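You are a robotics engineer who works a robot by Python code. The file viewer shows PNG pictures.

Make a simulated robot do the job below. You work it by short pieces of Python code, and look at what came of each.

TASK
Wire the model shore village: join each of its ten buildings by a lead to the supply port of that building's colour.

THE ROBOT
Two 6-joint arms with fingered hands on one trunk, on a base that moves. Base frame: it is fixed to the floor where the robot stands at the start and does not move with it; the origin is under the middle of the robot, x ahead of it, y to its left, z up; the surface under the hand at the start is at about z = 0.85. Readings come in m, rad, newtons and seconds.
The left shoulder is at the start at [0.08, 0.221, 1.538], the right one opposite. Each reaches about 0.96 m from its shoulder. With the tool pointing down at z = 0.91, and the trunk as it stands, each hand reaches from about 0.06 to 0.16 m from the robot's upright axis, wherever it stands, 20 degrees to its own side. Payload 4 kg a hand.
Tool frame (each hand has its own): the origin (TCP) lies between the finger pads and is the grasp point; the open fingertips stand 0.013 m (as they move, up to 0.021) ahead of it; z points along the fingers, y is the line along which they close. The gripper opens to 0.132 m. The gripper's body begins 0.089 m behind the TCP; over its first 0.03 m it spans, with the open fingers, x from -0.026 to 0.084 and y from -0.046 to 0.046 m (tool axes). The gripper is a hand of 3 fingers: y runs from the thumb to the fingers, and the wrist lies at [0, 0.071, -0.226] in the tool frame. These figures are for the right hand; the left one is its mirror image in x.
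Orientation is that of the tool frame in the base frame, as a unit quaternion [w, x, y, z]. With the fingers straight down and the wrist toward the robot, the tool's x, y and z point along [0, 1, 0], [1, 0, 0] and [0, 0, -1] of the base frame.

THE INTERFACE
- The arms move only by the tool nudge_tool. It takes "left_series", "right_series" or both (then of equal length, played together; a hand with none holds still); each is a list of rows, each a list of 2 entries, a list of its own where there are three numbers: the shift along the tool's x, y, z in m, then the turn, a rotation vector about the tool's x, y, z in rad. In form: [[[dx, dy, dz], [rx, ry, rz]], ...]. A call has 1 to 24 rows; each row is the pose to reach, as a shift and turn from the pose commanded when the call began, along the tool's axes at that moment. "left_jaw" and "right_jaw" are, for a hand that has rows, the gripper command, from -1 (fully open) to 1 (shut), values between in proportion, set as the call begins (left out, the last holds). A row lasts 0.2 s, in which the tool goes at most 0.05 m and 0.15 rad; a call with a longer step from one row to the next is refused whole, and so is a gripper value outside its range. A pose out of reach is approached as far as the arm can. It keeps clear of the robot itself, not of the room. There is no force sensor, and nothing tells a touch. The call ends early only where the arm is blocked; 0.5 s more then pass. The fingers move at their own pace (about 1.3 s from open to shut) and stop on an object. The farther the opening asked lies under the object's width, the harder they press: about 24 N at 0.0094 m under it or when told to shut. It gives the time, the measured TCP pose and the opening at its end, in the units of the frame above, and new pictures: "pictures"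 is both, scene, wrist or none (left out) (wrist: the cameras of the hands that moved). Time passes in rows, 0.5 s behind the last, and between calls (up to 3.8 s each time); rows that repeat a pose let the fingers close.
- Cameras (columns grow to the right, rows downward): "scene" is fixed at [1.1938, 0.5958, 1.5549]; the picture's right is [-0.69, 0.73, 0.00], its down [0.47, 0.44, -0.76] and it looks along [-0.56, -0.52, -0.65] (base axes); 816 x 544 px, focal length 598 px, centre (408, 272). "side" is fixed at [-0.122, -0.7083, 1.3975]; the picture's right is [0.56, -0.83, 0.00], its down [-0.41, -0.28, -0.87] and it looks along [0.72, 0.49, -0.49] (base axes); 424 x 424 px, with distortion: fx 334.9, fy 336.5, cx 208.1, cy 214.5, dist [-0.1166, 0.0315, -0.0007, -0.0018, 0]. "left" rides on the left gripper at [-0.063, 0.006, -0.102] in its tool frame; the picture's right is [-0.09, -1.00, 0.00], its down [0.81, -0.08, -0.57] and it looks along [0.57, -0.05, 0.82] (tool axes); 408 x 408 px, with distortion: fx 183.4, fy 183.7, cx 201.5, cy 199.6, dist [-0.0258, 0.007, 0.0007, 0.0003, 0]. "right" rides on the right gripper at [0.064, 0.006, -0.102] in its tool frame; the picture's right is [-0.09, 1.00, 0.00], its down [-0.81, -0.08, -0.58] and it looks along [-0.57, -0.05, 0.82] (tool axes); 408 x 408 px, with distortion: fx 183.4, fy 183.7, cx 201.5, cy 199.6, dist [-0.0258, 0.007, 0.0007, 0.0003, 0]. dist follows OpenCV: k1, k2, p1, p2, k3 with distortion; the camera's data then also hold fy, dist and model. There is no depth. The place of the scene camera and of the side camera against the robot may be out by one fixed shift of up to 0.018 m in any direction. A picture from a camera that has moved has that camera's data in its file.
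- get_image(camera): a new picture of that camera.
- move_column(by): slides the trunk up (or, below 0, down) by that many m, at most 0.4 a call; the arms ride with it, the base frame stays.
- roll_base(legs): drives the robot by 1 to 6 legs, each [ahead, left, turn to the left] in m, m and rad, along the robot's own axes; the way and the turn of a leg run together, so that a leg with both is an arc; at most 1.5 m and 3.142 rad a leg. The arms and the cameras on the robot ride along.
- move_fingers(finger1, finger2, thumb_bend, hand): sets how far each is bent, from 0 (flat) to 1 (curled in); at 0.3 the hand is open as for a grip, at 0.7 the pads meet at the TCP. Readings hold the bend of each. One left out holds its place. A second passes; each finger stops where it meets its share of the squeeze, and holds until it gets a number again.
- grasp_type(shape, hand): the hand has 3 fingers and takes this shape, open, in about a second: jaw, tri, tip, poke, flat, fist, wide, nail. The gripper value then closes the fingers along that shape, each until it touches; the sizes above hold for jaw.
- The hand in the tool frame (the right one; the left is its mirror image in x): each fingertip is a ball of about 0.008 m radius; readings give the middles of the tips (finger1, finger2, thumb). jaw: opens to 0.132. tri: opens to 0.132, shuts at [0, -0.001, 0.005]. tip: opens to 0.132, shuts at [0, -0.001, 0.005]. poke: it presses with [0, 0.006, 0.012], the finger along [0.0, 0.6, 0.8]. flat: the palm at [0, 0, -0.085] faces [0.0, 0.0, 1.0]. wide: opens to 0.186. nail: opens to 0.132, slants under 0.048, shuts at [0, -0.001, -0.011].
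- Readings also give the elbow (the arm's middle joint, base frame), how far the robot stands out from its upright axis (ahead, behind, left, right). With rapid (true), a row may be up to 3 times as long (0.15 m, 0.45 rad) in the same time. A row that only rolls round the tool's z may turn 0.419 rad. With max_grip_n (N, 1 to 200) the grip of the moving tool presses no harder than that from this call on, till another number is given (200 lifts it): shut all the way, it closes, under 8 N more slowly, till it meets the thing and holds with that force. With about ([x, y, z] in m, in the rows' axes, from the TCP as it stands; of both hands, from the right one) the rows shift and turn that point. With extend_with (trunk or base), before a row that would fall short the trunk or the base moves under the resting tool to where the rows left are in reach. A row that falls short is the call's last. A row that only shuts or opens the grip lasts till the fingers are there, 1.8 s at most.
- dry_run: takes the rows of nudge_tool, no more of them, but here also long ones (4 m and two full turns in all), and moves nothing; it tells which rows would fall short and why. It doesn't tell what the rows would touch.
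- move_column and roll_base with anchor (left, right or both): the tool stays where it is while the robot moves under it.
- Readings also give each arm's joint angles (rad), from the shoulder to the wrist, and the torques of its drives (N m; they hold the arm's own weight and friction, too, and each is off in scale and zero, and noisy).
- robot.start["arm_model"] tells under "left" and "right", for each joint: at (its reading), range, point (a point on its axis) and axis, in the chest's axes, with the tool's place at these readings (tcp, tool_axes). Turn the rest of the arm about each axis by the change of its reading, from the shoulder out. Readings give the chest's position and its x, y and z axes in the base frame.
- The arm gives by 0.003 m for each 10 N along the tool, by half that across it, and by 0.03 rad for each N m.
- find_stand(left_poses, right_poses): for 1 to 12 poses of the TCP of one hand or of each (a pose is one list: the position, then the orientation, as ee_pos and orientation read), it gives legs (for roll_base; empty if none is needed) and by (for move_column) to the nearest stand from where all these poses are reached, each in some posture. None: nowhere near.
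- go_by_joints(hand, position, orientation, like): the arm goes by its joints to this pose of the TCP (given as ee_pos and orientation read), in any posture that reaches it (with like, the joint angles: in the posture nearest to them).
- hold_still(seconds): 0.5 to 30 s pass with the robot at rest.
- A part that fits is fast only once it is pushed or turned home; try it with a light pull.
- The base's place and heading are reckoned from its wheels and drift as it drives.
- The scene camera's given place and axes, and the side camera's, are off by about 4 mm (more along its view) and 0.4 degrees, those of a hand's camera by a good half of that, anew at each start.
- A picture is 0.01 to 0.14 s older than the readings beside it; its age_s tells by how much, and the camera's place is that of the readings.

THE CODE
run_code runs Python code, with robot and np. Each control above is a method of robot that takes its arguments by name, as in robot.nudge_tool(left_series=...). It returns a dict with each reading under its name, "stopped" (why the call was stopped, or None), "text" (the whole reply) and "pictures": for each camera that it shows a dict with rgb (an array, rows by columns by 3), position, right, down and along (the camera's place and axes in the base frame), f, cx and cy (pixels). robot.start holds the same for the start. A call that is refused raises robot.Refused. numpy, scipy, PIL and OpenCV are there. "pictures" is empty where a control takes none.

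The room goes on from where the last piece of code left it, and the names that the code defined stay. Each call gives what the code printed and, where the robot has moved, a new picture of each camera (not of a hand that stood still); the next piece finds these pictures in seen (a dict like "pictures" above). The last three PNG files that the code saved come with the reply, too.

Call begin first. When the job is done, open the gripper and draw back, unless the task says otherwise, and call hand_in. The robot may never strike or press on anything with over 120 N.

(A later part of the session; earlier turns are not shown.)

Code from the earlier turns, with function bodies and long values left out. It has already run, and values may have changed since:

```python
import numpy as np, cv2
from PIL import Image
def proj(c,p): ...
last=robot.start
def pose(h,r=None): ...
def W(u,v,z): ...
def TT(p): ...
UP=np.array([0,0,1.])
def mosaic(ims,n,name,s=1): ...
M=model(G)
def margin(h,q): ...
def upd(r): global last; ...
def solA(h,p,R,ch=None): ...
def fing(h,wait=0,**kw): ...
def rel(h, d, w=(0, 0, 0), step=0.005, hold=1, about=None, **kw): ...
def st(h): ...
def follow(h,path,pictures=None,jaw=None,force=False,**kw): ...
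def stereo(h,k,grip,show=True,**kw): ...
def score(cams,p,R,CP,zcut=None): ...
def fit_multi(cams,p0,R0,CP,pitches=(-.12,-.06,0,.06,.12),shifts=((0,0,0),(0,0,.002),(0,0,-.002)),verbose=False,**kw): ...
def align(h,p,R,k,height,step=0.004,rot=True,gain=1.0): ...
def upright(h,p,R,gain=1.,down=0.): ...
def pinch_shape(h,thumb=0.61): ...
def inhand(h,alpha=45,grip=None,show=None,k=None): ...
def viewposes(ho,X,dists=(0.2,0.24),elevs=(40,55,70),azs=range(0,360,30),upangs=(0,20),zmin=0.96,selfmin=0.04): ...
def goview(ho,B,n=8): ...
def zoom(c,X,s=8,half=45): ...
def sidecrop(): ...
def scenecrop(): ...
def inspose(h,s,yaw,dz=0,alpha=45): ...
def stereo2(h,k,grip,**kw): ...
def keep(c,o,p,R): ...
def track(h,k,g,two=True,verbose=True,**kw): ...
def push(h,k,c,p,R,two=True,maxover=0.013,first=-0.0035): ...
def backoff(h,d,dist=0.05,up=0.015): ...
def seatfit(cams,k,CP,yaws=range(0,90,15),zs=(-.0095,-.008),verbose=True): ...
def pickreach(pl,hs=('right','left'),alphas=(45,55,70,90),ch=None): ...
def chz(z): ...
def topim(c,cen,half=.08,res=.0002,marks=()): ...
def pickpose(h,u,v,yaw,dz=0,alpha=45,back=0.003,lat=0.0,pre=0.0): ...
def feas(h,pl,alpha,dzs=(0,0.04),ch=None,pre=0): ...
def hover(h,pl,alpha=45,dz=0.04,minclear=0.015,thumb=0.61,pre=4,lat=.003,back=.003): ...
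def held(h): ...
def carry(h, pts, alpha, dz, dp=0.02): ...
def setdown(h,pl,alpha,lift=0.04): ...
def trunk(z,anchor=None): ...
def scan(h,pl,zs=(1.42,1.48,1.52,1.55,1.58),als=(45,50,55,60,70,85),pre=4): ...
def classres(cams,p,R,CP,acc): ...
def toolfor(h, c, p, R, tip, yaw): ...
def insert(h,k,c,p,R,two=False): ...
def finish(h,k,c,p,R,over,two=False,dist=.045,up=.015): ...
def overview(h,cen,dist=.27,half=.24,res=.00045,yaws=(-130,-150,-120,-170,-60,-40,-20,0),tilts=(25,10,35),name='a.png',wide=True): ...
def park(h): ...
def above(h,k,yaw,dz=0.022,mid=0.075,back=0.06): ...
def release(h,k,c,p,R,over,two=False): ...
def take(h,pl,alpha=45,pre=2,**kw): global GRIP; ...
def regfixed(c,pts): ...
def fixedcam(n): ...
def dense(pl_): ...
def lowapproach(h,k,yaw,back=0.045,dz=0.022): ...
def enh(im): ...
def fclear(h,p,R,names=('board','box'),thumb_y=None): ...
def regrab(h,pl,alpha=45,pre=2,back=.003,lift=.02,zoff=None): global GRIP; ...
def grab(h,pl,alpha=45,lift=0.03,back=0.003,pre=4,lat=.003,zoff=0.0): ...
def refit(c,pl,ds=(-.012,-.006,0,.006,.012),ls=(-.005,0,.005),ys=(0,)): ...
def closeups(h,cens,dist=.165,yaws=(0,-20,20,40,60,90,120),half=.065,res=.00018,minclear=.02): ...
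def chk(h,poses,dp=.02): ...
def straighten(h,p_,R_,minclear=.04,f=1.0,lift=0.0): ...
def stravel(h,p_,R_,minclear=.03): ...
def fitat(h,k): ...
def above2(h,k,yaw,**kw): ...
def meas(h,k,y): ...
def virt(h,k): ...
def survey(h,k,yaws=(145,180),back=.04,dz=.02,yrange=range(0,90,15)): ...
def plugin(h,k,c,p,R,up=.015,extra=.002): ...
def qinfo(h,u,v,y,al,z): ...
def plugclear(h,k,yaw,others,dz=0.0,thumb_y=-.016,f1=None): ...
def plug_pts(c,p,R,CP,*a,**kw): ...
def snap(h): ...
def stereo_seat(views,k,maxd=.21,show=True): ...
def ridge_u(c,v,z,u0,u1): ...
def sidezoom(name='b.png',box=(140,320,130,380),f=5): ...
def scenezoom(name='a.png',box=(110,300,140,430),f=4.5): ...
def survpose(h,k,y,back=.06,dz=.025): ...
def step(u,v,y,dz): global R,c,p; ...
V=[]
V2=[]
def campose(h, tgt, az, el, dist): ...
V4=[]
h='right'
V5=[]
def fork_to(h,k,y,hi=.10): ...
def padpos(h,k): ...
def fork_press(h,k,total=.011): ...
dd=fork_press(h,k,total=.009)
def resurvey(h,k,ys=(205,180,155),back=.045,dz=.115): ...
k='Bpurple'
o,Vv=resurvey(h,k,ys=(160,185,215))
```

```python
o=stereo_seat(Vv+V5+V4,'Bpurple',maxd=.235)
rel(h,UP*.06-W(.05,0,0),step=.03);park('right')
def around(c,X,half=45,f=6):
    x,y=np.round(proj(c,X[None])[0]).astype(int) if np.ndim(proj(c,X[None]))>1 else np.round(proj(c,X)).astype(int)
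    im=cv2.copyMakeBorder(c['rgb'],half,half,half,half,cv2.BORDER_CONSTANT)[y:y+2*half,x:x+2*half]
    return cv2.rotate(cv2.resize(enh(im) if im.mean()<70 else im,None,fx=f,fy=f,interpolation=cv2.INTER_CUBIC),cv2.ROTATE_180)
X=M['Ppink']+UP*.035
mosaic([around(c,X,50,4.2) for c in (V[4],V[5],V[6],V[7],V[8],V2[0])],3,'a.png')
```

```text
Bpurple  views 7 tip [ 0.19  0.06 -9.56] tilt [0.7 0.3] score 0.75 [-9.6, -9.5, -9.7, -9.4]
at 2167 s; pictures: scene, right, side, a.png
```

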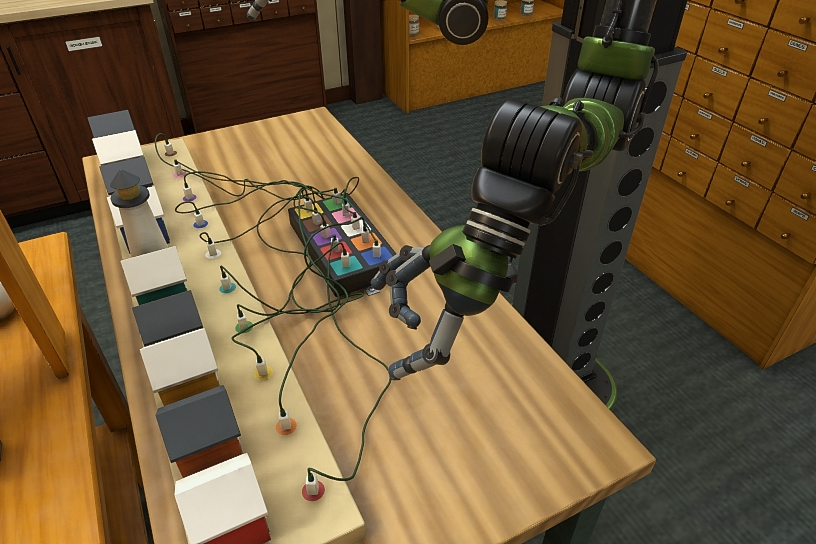

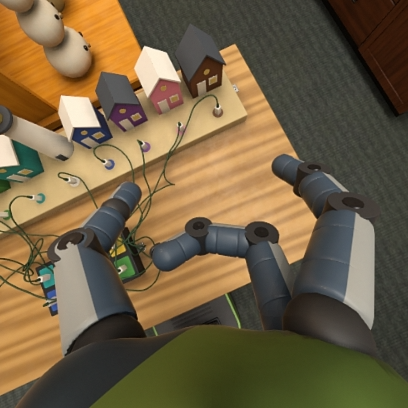

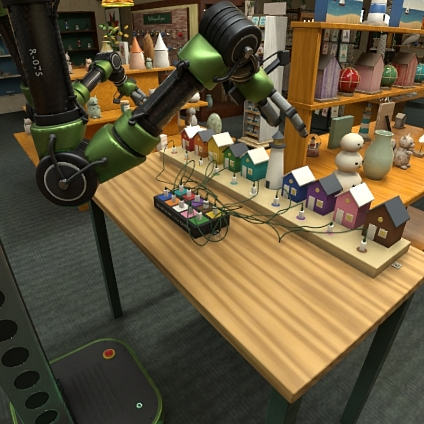

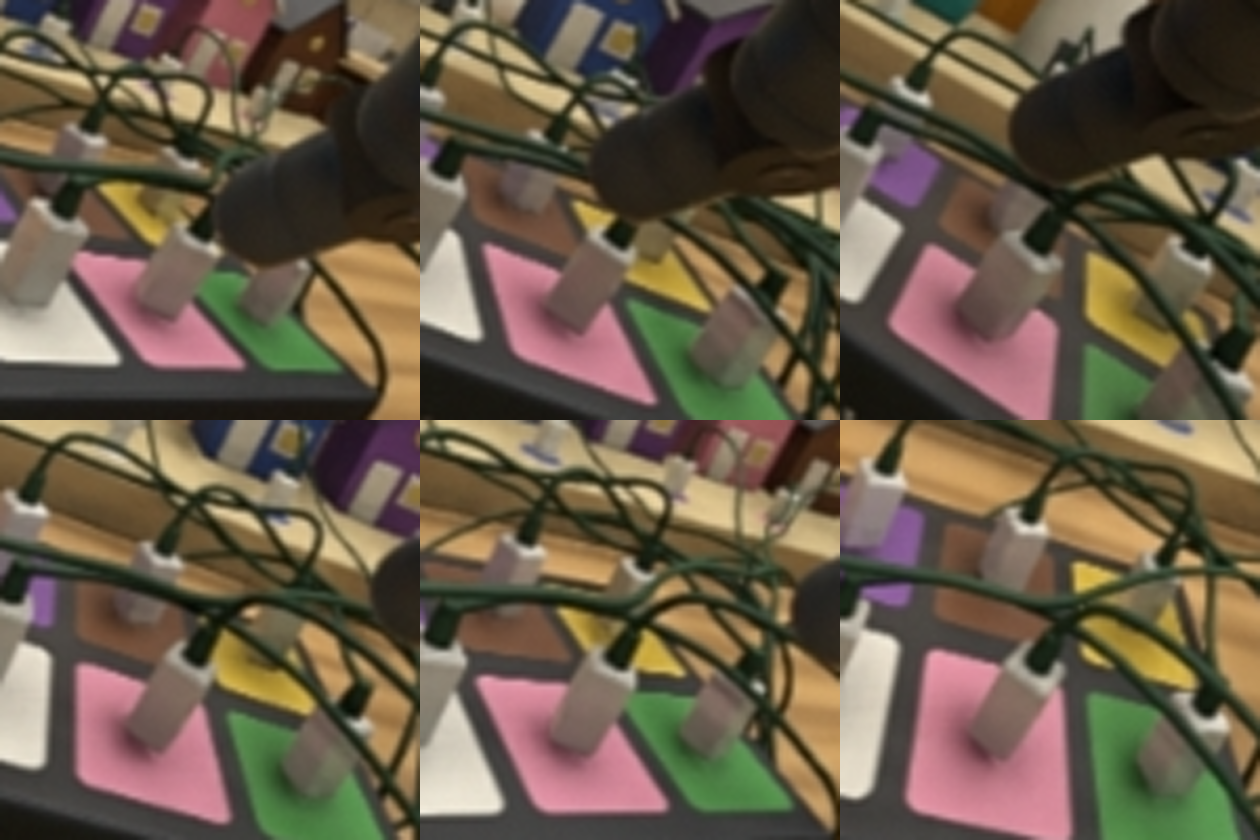

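```python
k='Ppink';h='left';fing(h,finger1=.66,thumb_bend=.665);print(last[h+'_fingertips'])
for y in (150,160,170,180,190):
    print(y,[plugclear(h,k,y,['Pgreen','Pwhite'],dz=dz,thumb_y=-.016,f1=.016) for dz in(.008,.014,.02)],[(lambda q: None if q is None else round(float(margin(h,q)),2))(solA(h,*survpose(h,k,y,back=b,dz=dz),chz(1.58))) for b,dz in((0,.01),(.04,.025),(.05,.08))])
```

```text
[[-0.0116, 0.0145, 0.0053], [0.0123, -0.0217, -0.0444], [-0.0006, -0.0155, 0.0033]]
150 [{'Pgreen': 13.4, 'Pwhite': -4.7}, {'Pgreen': 15.3, 'Pwhite': -3.3}, {'Pgreen': 17.4, 'Pwhite': 0.2}] [0.74, 0.65, 0.56]
160 [{'Pgreen': 9.3, 'Pwhite': 0.4}, {'Pgreen': 10.8, 'Pwhite': 2.6}, {'Pgreen': 13.3, 'Pwhite': 4.5}] [0.6, 0.5, 0.39]
170 [{'Pgreen': 5.8, 'Pwhite': 5.0}, {'Pgreen': 7.2, 'Pwhite': 7.1}, {'Pgreen': 10.1, 'Pwhite': 9.3}] [0.47, 0.38, 0.24]
180 [{'Pgreen': 3.2, 'Pwhite': 9.6}, {'Pgreen': 5.3, 'Pwhite': 11.4}, {'Pgreen': 8.4, 'Pwhite': 13.9}] [0.36, 0.26, 0.11]
190 [{'Pgreen': 2.1, 'Pwhite': 14.7}, {'Pgreen': 5.2, 'Pwhite': 15.6}, {'Pgreen': 8.5, 'Pwhite': 17.2}] [0.27, 0.17, 0.01]
at 2169 s; pictures: scene, left, side
```

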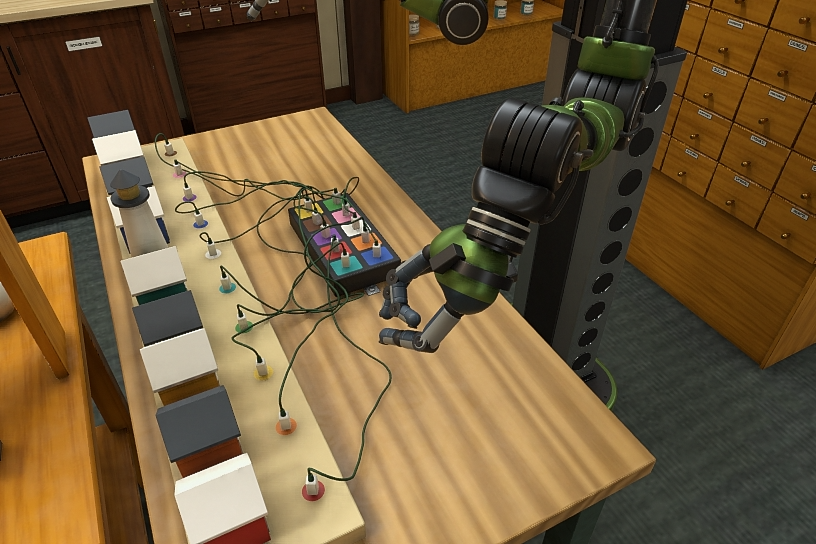

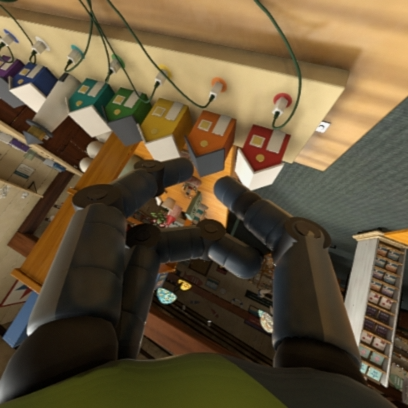

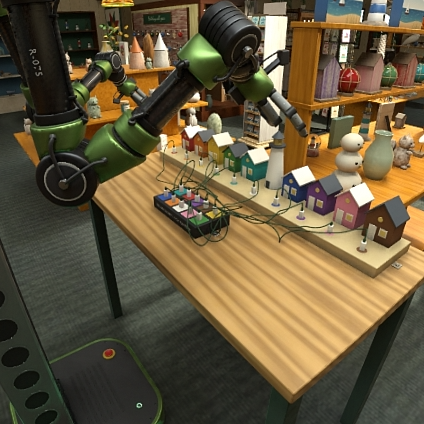

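```python
trunk(1.58);y=173
P1=survpose(h,'Pblue',165,back=.07,dz=.12);P2=survpose(h,'Pwhite',y,back=.06,dz=.022);P3=survpose(h,k,y,back=.045,dz=.02)
path,i=chk(h,[P1,P2,P3]);print(i);assert i['margin']>.05 and i['clear'][0]>.015 and i['self']>.03
follow(h,path+[path[-1]],force=True)
c,a,b=padpos(h,k);print(TT(a)*1000,TT(b)*1000)
Image.fromarray(cv2.resize(c['rgb'][90:270,114:294],None,fx=5,fy=5,interpolation=cv2.INTER_CUBIC)).save('a.png');scenezoom('b.png',box=(150,260,290,420),f=8)
```

```text
{'margin': np.float64(0.208), 'jump': 0.105, 'err': 0.0, 'q': array([-1.0231, -0.06  ,  0.    ,  1.4852, -0.6504, -1.6592,  0.0525]), 'clear': (0.0255, 'box', 2), 'self': 0.096}
[-42.8645  -6.7898  38.408 ] [-42.5313  25.1092  35.6983]
at 2178 s; pictures: scene, right, left, side, a.png, b.png
```

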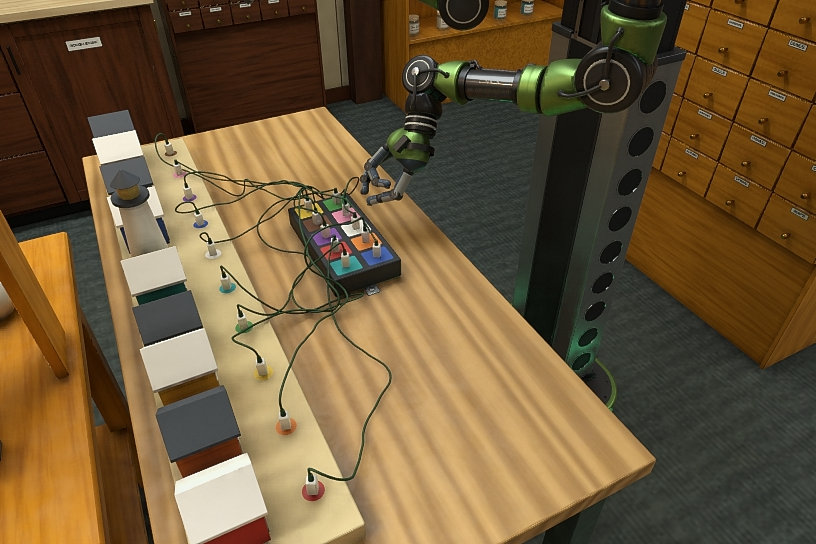

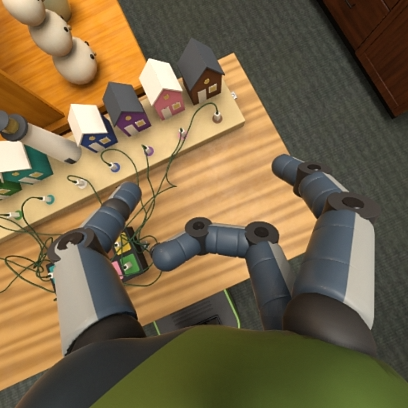

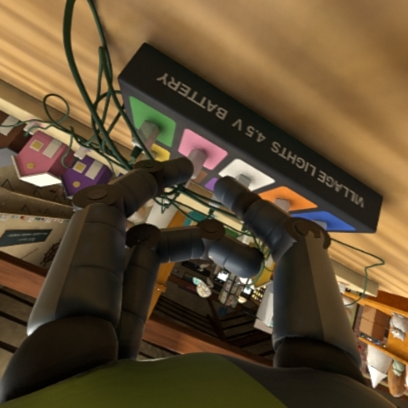

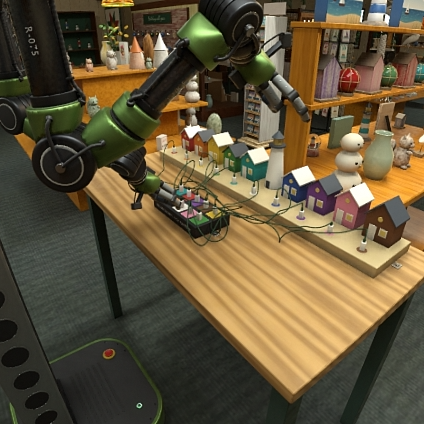

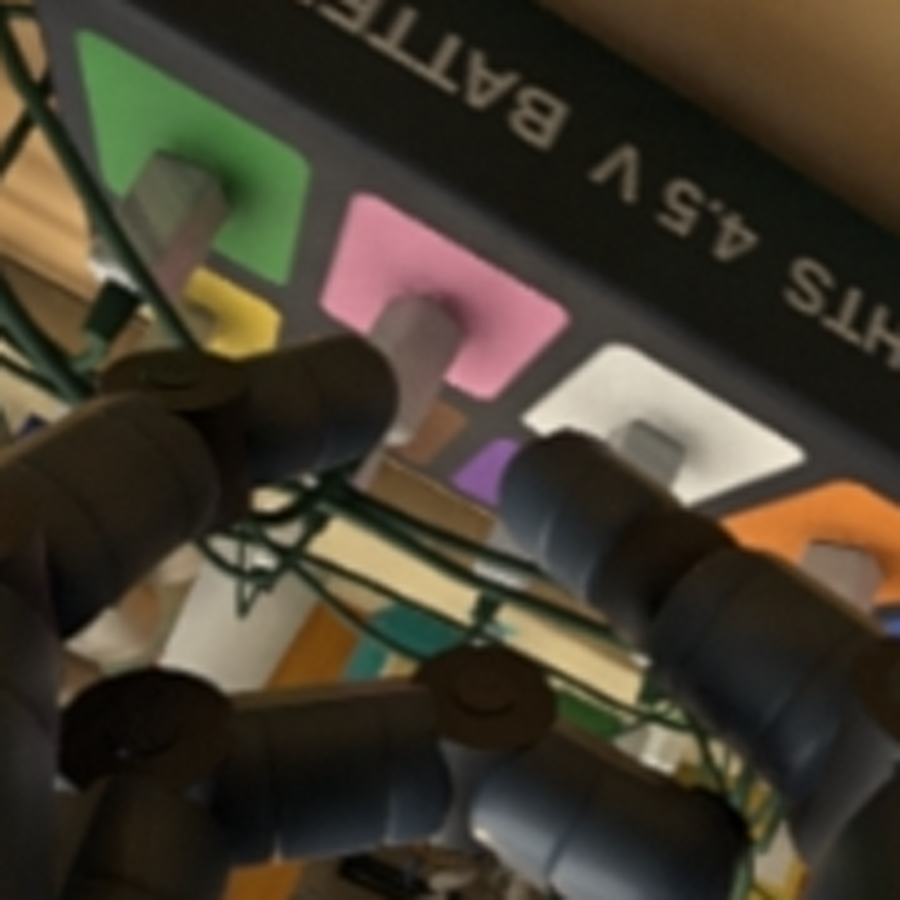

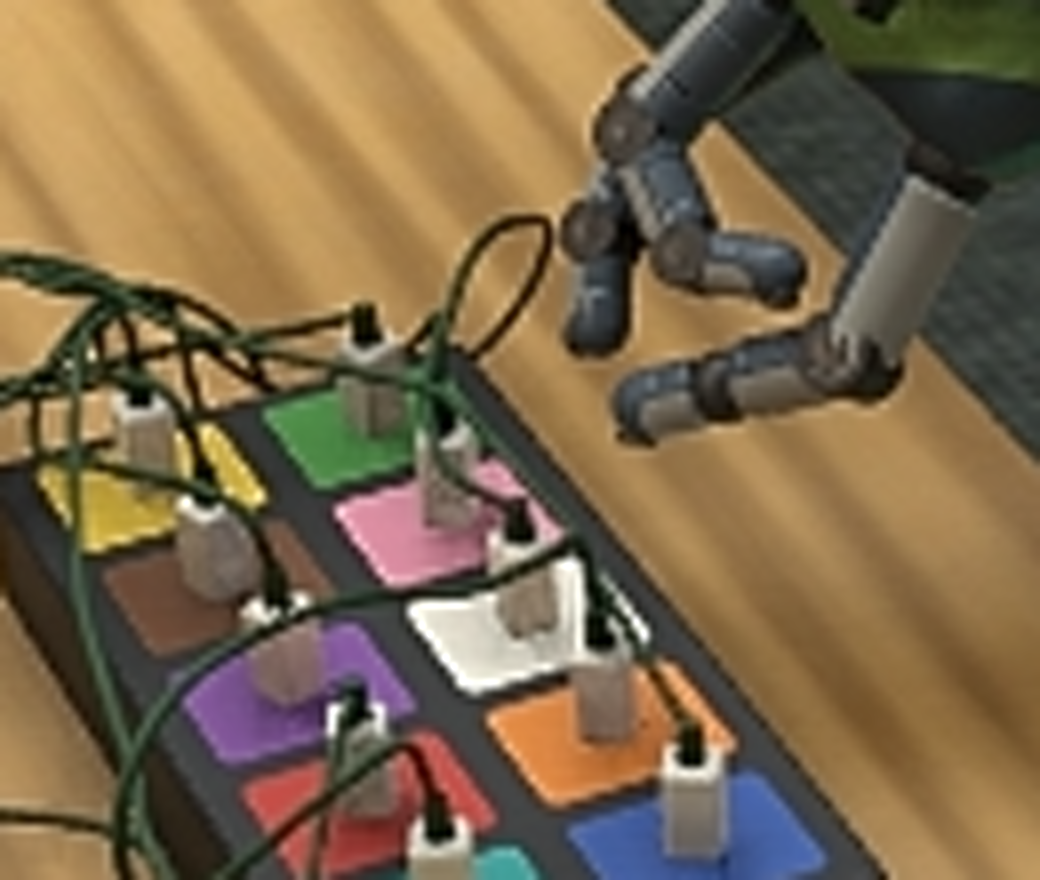

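```python
m=(a+b)/2;rel(h,W(-.02,.002,.0325)-m,step=.008,hold=2);c,a,b=padpos(h,k);print(TT(a)*1000,TT(b)*1000);ca=c
m=(a+b)/2;rel(h,W(-.003,0,.0325)-m,step=.004,hold=2);c,a,b=padpos(h,k);print(TT(a)*1000,TT(b)*1000,np.array(last[h+'_joint torques'])[[1,3,4,5]])
mosaic([cv2.resize(c_['rgb'][100:250,124:274],None,fx=4,fy=4,interpolation=cv2.INTER_CUBIC) for c_ in(ca,c)],2,'a.png');scenezoom('b.png',box=(150,260,290,420),f=8)
```

```text
[-20.4867 -14.7288  34.7804] [-20.0635  17.1647  32.0193]
[ -3.6446 -16.1586  33.3003] [-3.2214 15.735  30.5392] [ 9.08  5.99 -0.73  0.  ]
at 2181 s; pictures: scene, left, side, a.png, b.png
```

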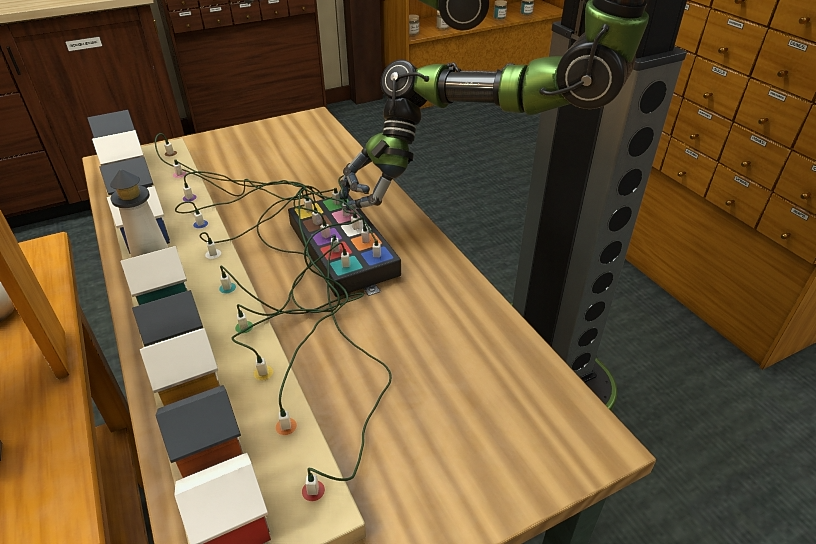

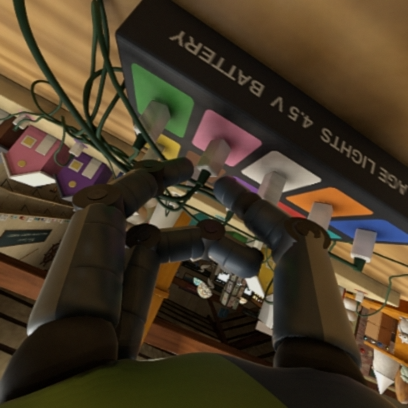

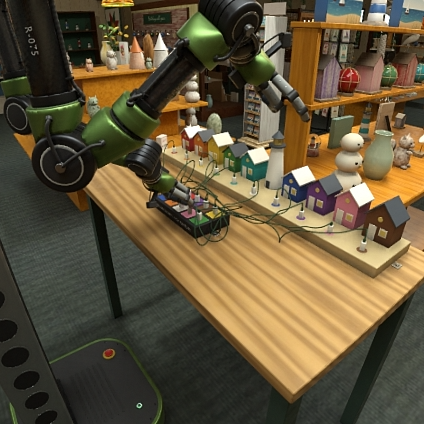

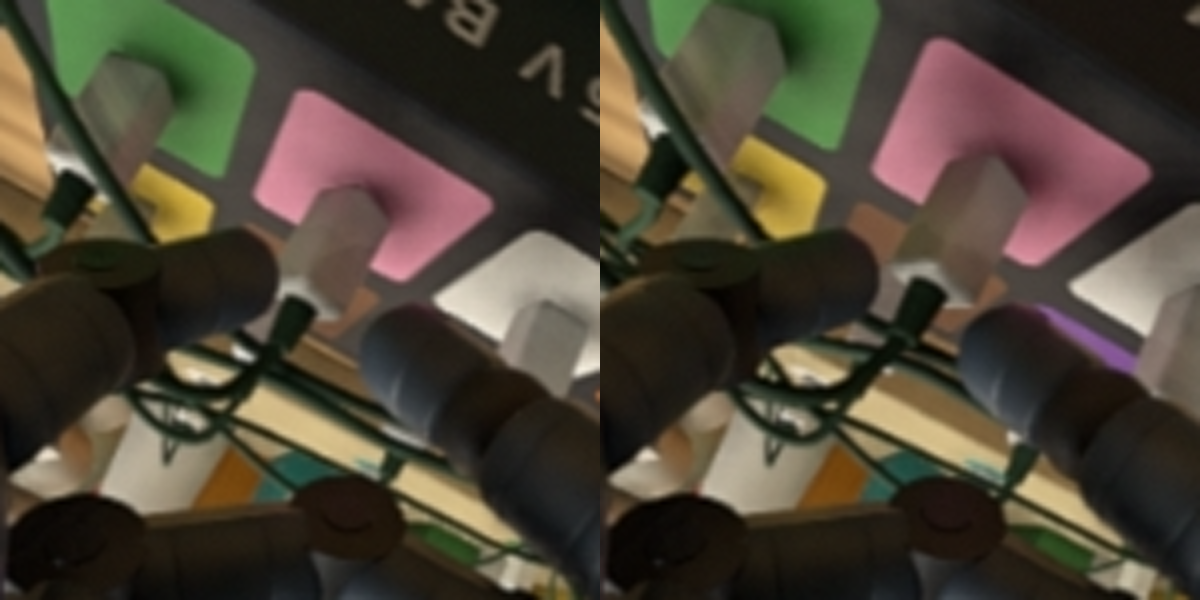

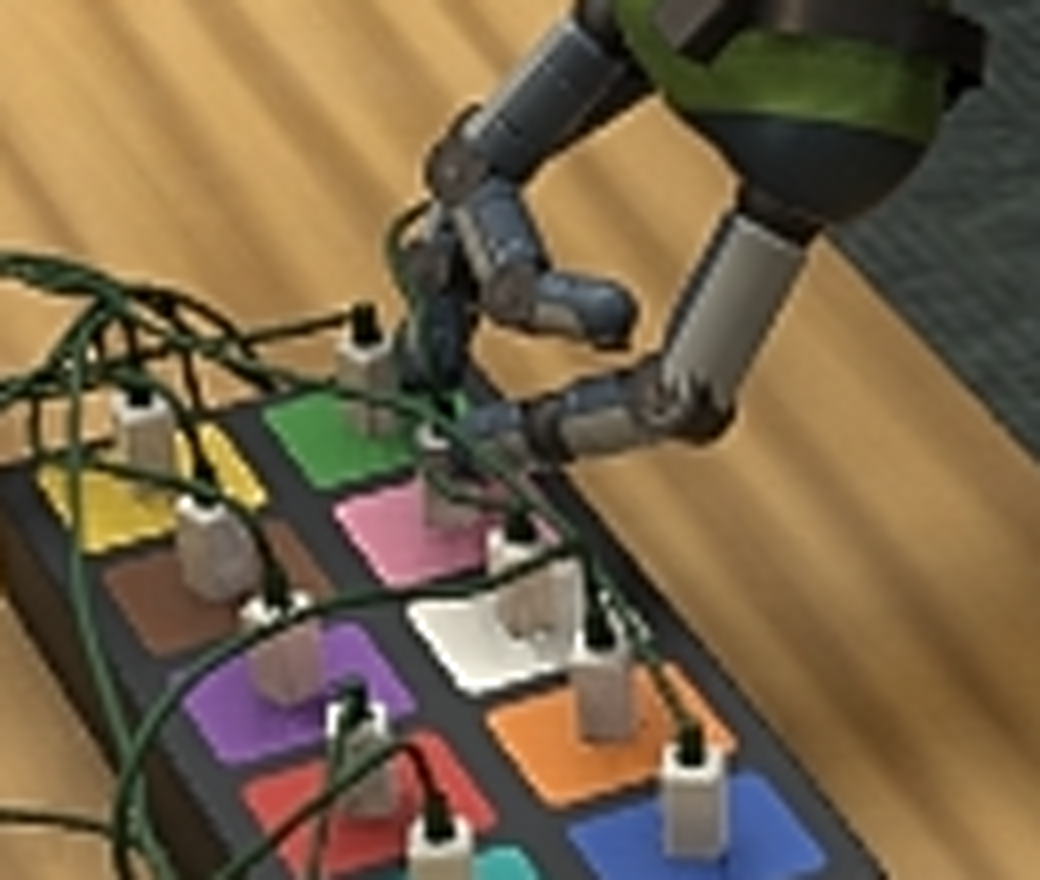

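```python
def fork_press(h,k,total=.011,op=(.66,.665)):
    c,a,b=padpos(h,k);m=(a+b)/2;up=max(0,.0322-min(a[2],b[2]));m[2]=0;dd=pose(h)[1][:,2].copy();dd[2]=0;dd/=np.linalg.norm(dd)
    rel(h,-m-dd*.0008+UP*up,step=.002,hold=2);fing(h,finger1=.70,thumb_bend=.705,wait=.5)
    c,a,b=padpos(h,k);print('pads',(TT(a)*1000).round(1),(TT(b)*1000).round(1),np.array(last[h+'_joint torques'])[[1,3,4,5]]);ims=[c]
    z=(a[2]+b[2])/2-.0305;tot=0
    for s in(z+.003,.004,total-.007):
        rel(h,-UP*s,step=.002,hold=2);tot+=s;c,a,b=padpos(h,k);print('pads',(TT(a)*1000).round(1),(TT(b)*1000).round(1),np.array(last[h+'_joint torques'])[[1,3,4,5]]);ims.append(c)
        if min(a[2],b[2])<.0235: print('slid down the side');break
    rel(h,UP*(total-.001),step=.003);fing(h,finger1=op[0],thumb_bend=op[1])
    mosaic([cv2.resize(c['rgb'][115:225,150:260],None,fx=5,fy=5,interpolation=cv2.INTER_CUBIC) for c in ims],2,'a.png');return dd
dd=fork_press(h,k,total=.009);c,a,b=padpos(h,k);print(TT(a)*1000,TT(b)*1000)
```

```text
pads [-4.  -9.5 33.4] [ 1.5 10.1 33.8] [10.09  6.41 -0.66  0.15]
pads [-1.6 -9.6 29.1] [ 1.3 10.6 32.5] [ 5.67  2.29  0.72 -0.08]
pads [-4.2 -9.1 30.4] [ 0.8  9.2 32. ] [ 4.92 -0.06  2.72  0.95]
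pads [-1.9 -9.6 28.2] [ 1.6 11.1 31.4] [ 1.73 -1.03  2.64 -0.08]
[ -1.4191 -16.1215  30.1181] [ 0.3308 16.5266 28.0206]
at 2190 s; pictures: scene, left, side, a.png
```

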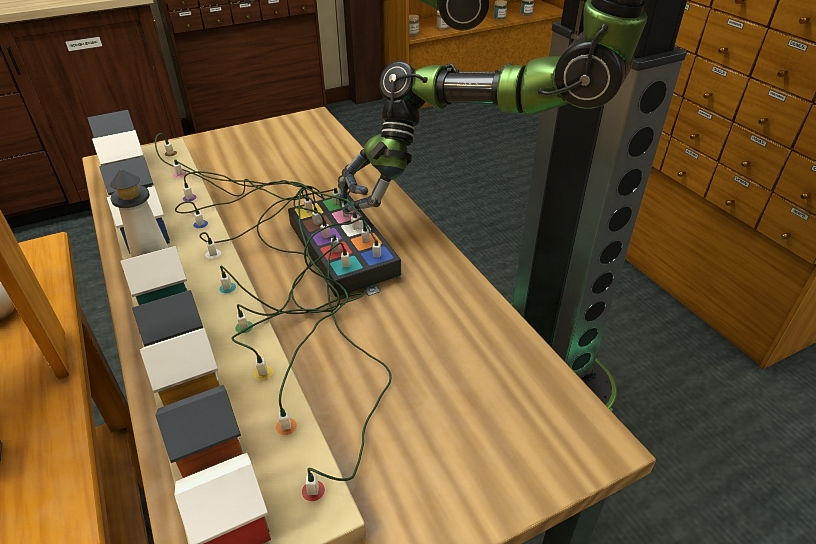

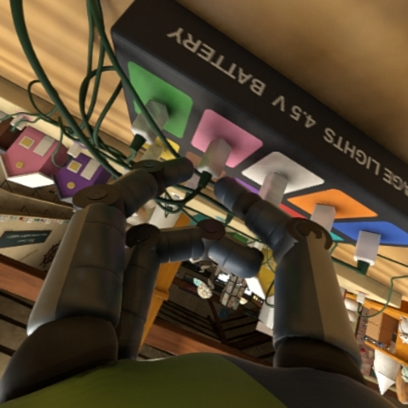

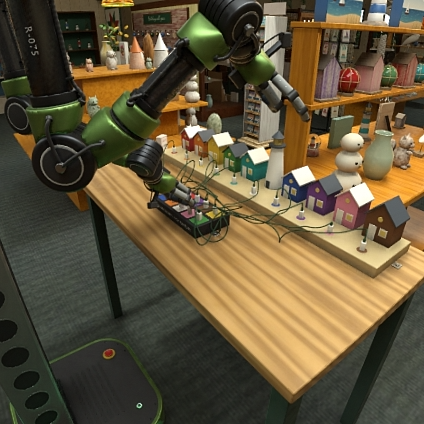

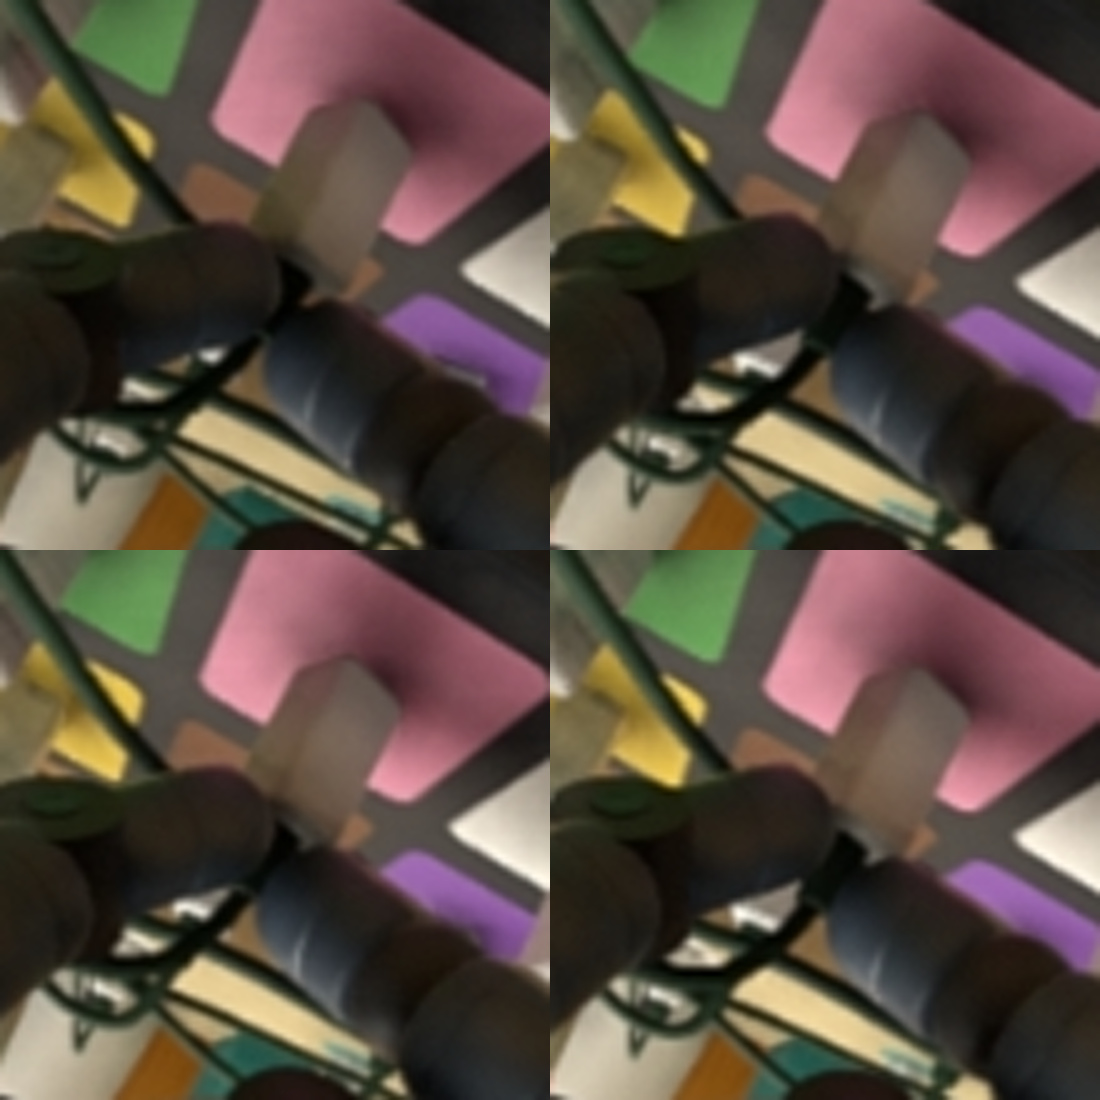

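```python
rel(h,UP*.003,step=.003,hold=0);rel(h,W(-.045,.006,.003),step=.008)
path,i=chk(h,[survpose(h,'Pwhite',173,back=.07,dz=.03)]);follow(h,path+[path[-1]],force=True);scenezoom('b.png',box=(150,260,290,420),f=8)
fing(h,finger1=.5,thumb_bend=.5);V6=[]
for kk,y,bk,dz in (('Porange',180,.07,.035),('Porange',150,.07,.035),('Pwhite',130,.07,.04),('Pwhite',180,.075,.055),('Ppink',175,.065,.07),('Ppink',150,.07,.06),('Ppink',130,.07,.055),('Pgreen',150,.065,.075),('Pgreen',170,.06,.08)):
    P=survpose(h,kk,y,back=bk,dz=dz);path,i=chk(h,[P])
    if i['margin']>.05 and i['clear'][0]>.015 and i['self']>.02: follow(h,path+[path[-1]],force=True);V6.append(snap(h))
    else: print('skip',kk,y,i['margin'])
ims=[]
for kk in('Pblue','Porange','Pwhite','Ppink','Pgreen'):
    o=stereo_seat(V6,kk,maxd=.225)
    if kk in('Pwhite','Ppink','Pgreen') and o: ims+=(o*4)[-4:]
mosaic(ims,4,'a.png')
```

```text
Pblue    views 4 tip [ 0.72 -0.11 -9.54] tilt [ 0.7 -0.1] score 0.72 [-9.5, -9.6, -9.5, -9.5]
Porange  views 7 tip [ 0.85  0.13 -9.46] tilt [-0.2  1. ] score 0.76 [-9.5, -9.5, -9.5, -9.3]
Pwhite   views 8 tip [ 1.11  0.11 -9.52] tilt [1.2 0.4] score 0.78 [-9.5, -9.5, -9.5, -9.5]
Ppink    views 7 tip [ 0.99  0.02 -9.58] tilt [ 1.6 -0.3] score 0.77 [-9.6, -9.6, -9.6, -9.6]
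Pgreen   views 4 tip [ 0.95  0.13 -9.08] tilt [ 1.5 -0.5] score 0.62 [-9.1, -9.1, -9.0, -9.0]
at 2209 s; pictures: scene, left, side, b.png, a.png
```

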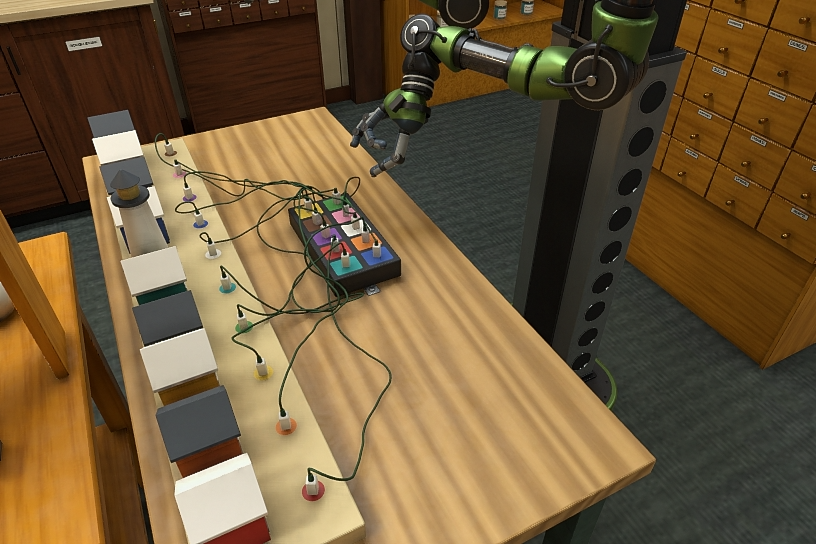

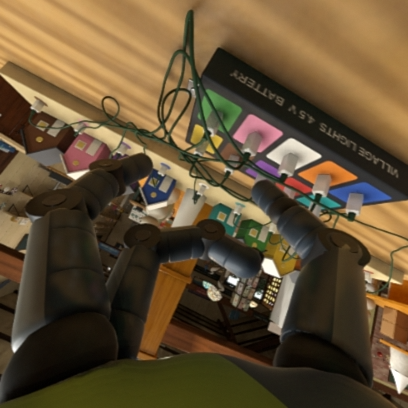

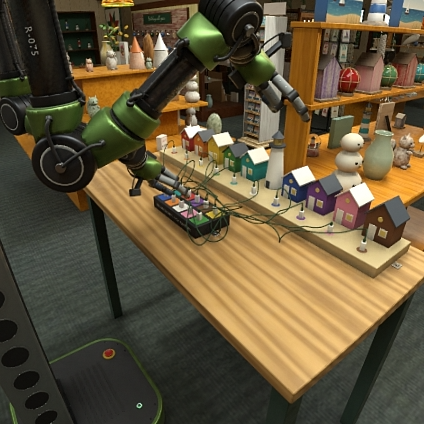

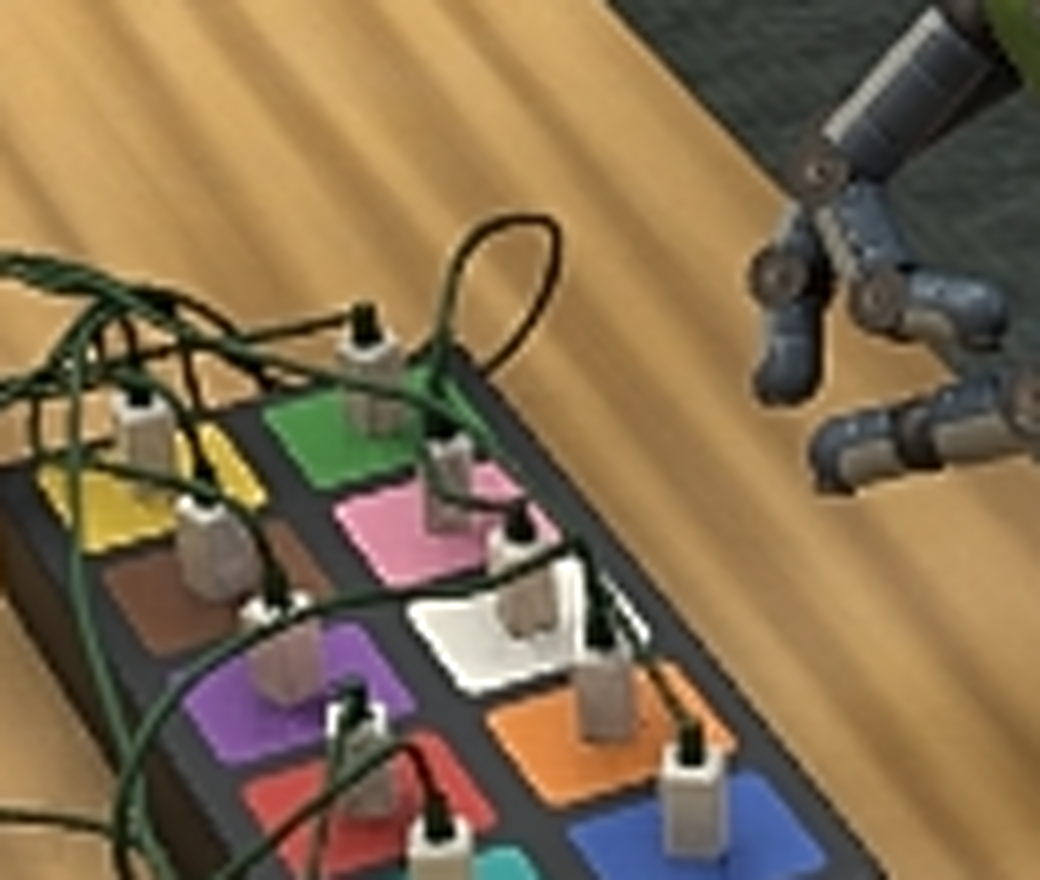

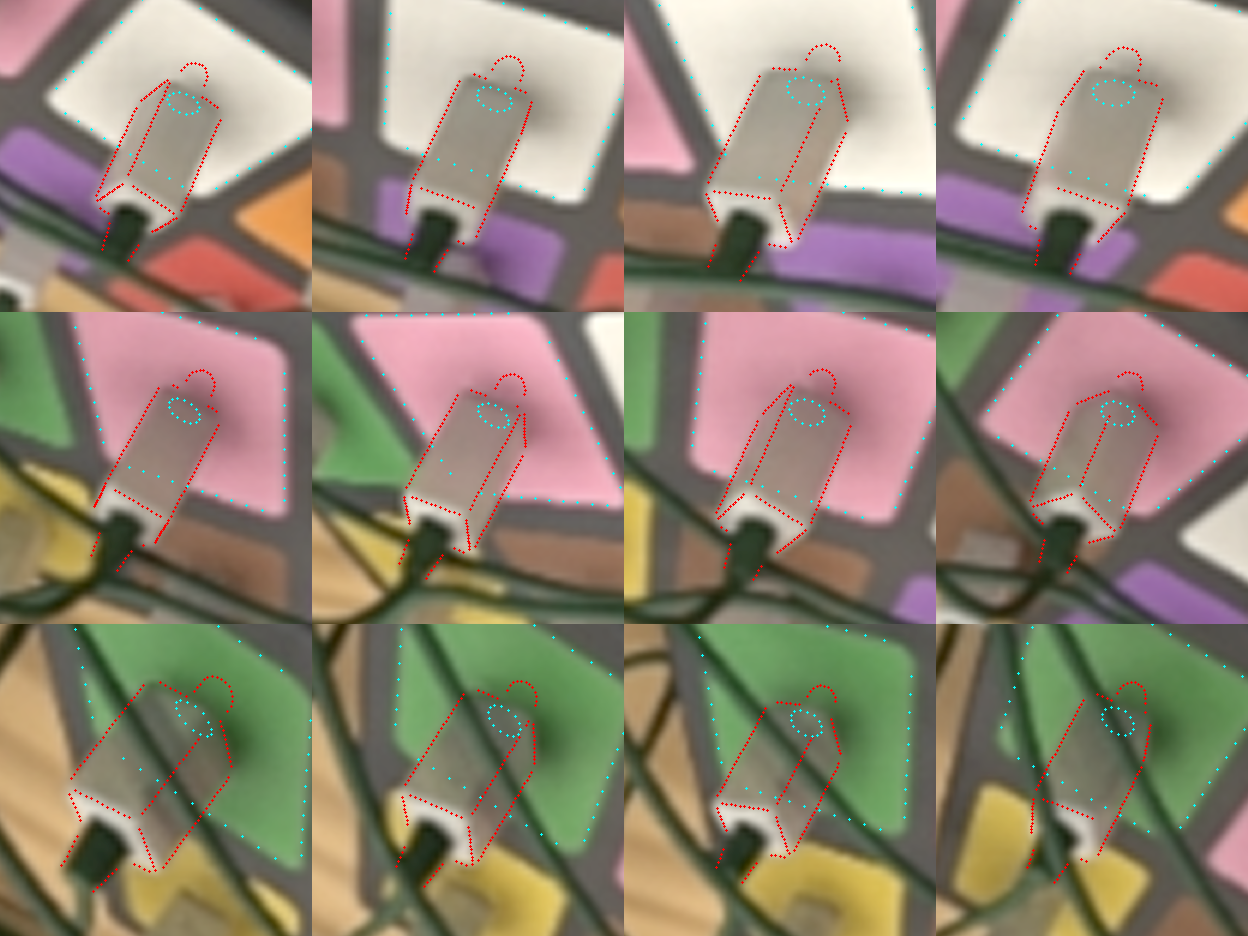

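```python
k='Pgreen';fing(h,finger1=.675,thumb_bend=.68);y=172
print(plugclear(h,k,y,['Ppink','Pyellow'],dz=.012,thumb_y=-.016,f1=.016))
path,i=chk(h,[survpose(h,k,y,back=.02,dz=.085),survpose(h,k,y,back=0,dz=.06)]);print(i);assert i['margin']>.05
follow(h,path+[path[-1]],force=True);c,a,b=padpos(h,k);print(TT(a)*1000,TT(b)*1000)
m=(a+b)/2;rel(h,W(-.001,0,.052)-m,step=.006,hold=2);c,a,b=padpos(h,k);print(TT(a)*1000,TT(b)*1000)
Image.fromarray(cv2.resize(c['rgb'][80:260,114:294],None,fx=5,fy=5,interpolation=cv2.INTER_CUBIC)).save('a.png');scenezoom('b.png',box=(140,250,280,410),f=8)
```

```text
{'Ppink': 6.4, 'Pyellow': 44.4}
{'margin': 0.199, 'jump': 0.066, 'err': 0.0, 'q': array([-0.9983,  0.1007,  0.    ,  1.4216, -0.6643, -1.7096, -0.0402]), 'clear': (0.0653, 'box', 2), 'self': 0.056}
[  1.2805 -16.2677  74.9497] [ 4.4009 12.5798 74.3989]
[ -3.2124 -13.232   52.6594] [-0.1557 15.6224 52.1094]
at 2213 s; pictures: scene, left, side, a.png, b.png
```

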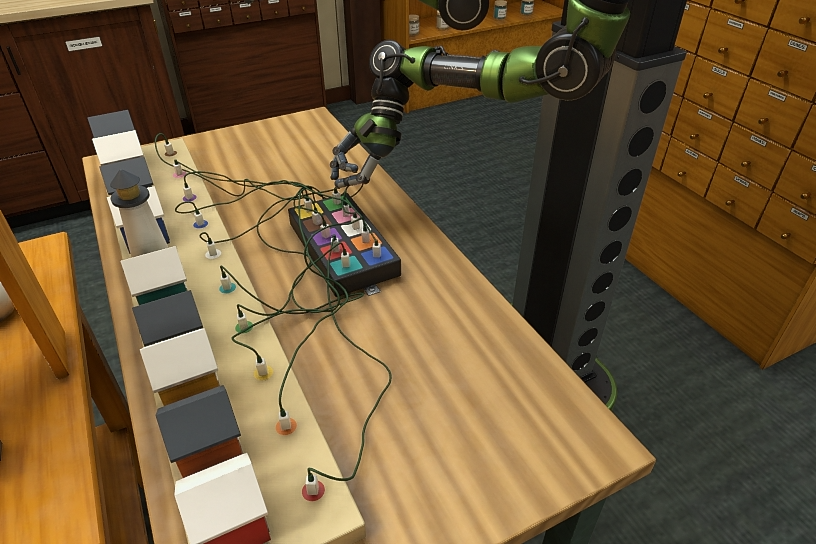

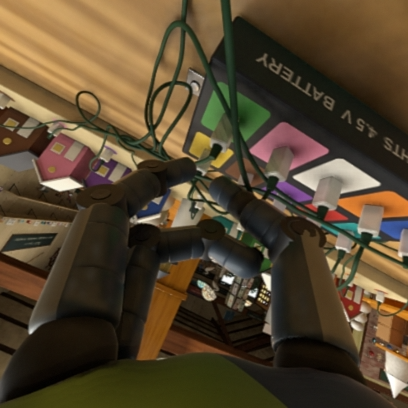

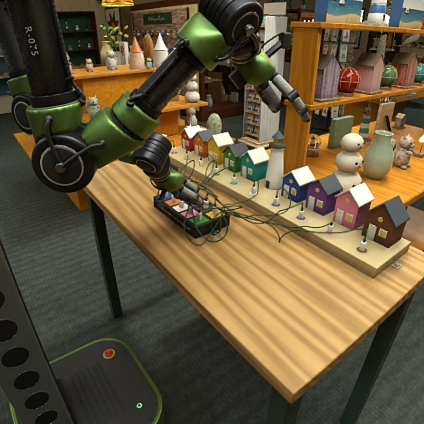

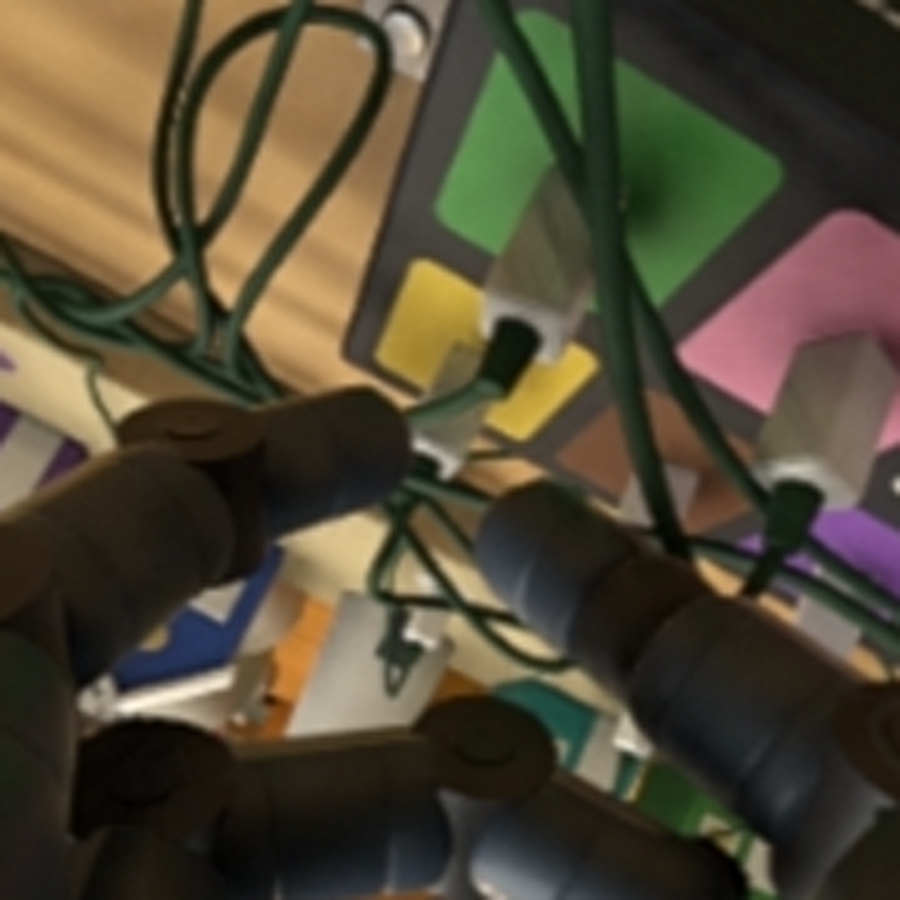

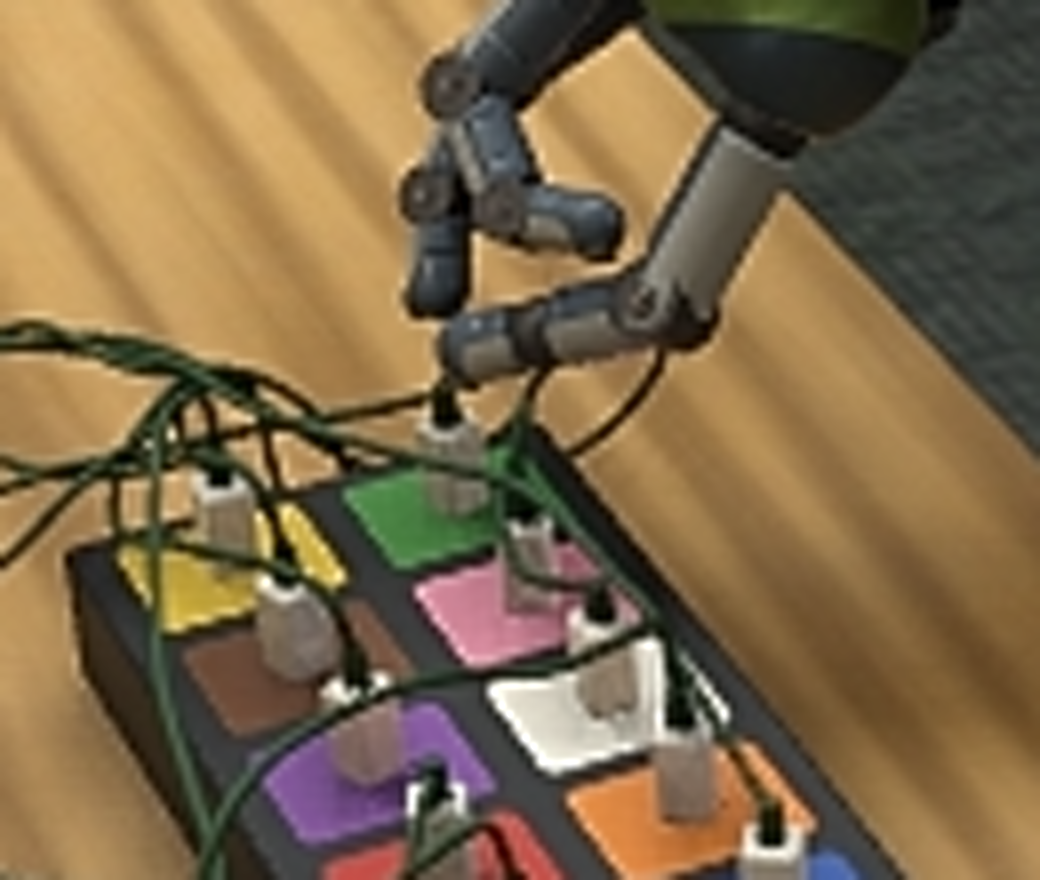

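```python
fing(h,finger1=.64,thumb_bend=.68,wait=.5)
Tm=[]
for _ in range(4): upd(robot.hold_still(seconds=.5));c,a,b=padpos(h,k);Tm.append(b)
b=np.mean(Tm,0);print((TT(np.array(Tm))*1000).round(1))
rel(h,W(0,-.0005,.0465)-b,step=.004,hold=2);c,a,b=padpos(h,k);print(TT(a)*1000,TT(b)*1000,np.array(last[h+'_joint torques'])[[1,3,4,5]])
Image.fromarray(cv2.resize(c['rgb'][110:230,150:270],None,fx=7,fy=7,interpolation=cv2.INTER_CUBIC)).save('a.png');scenezoom('b.png',box=(160,230,305,385),f=12);sidezoom('c.png',box=(175,235,165,235),f=12)
```

```text
Traceback (most recent call last):
  File "code290", line 4, in <module>
    b=np.mean(Tm,0);print((TT(np.array(Tm))*1000).round(1))
                           ~~^^^^^^^^^^^^^^
  File "code7", line 5, in TT
    def TT(p): return RT.T@np.array(p,float)
                      ~~~~^~~~~~~~~~~~~~~~~~
ValueError: matmul: Input operand 1 has a mismatch in its core dimension 0, with gufunc signature (n?,k),(k,m?)->(n?,m?) (size 4 is different from 3)
at 2216 s; pictures: scene, left, side
```

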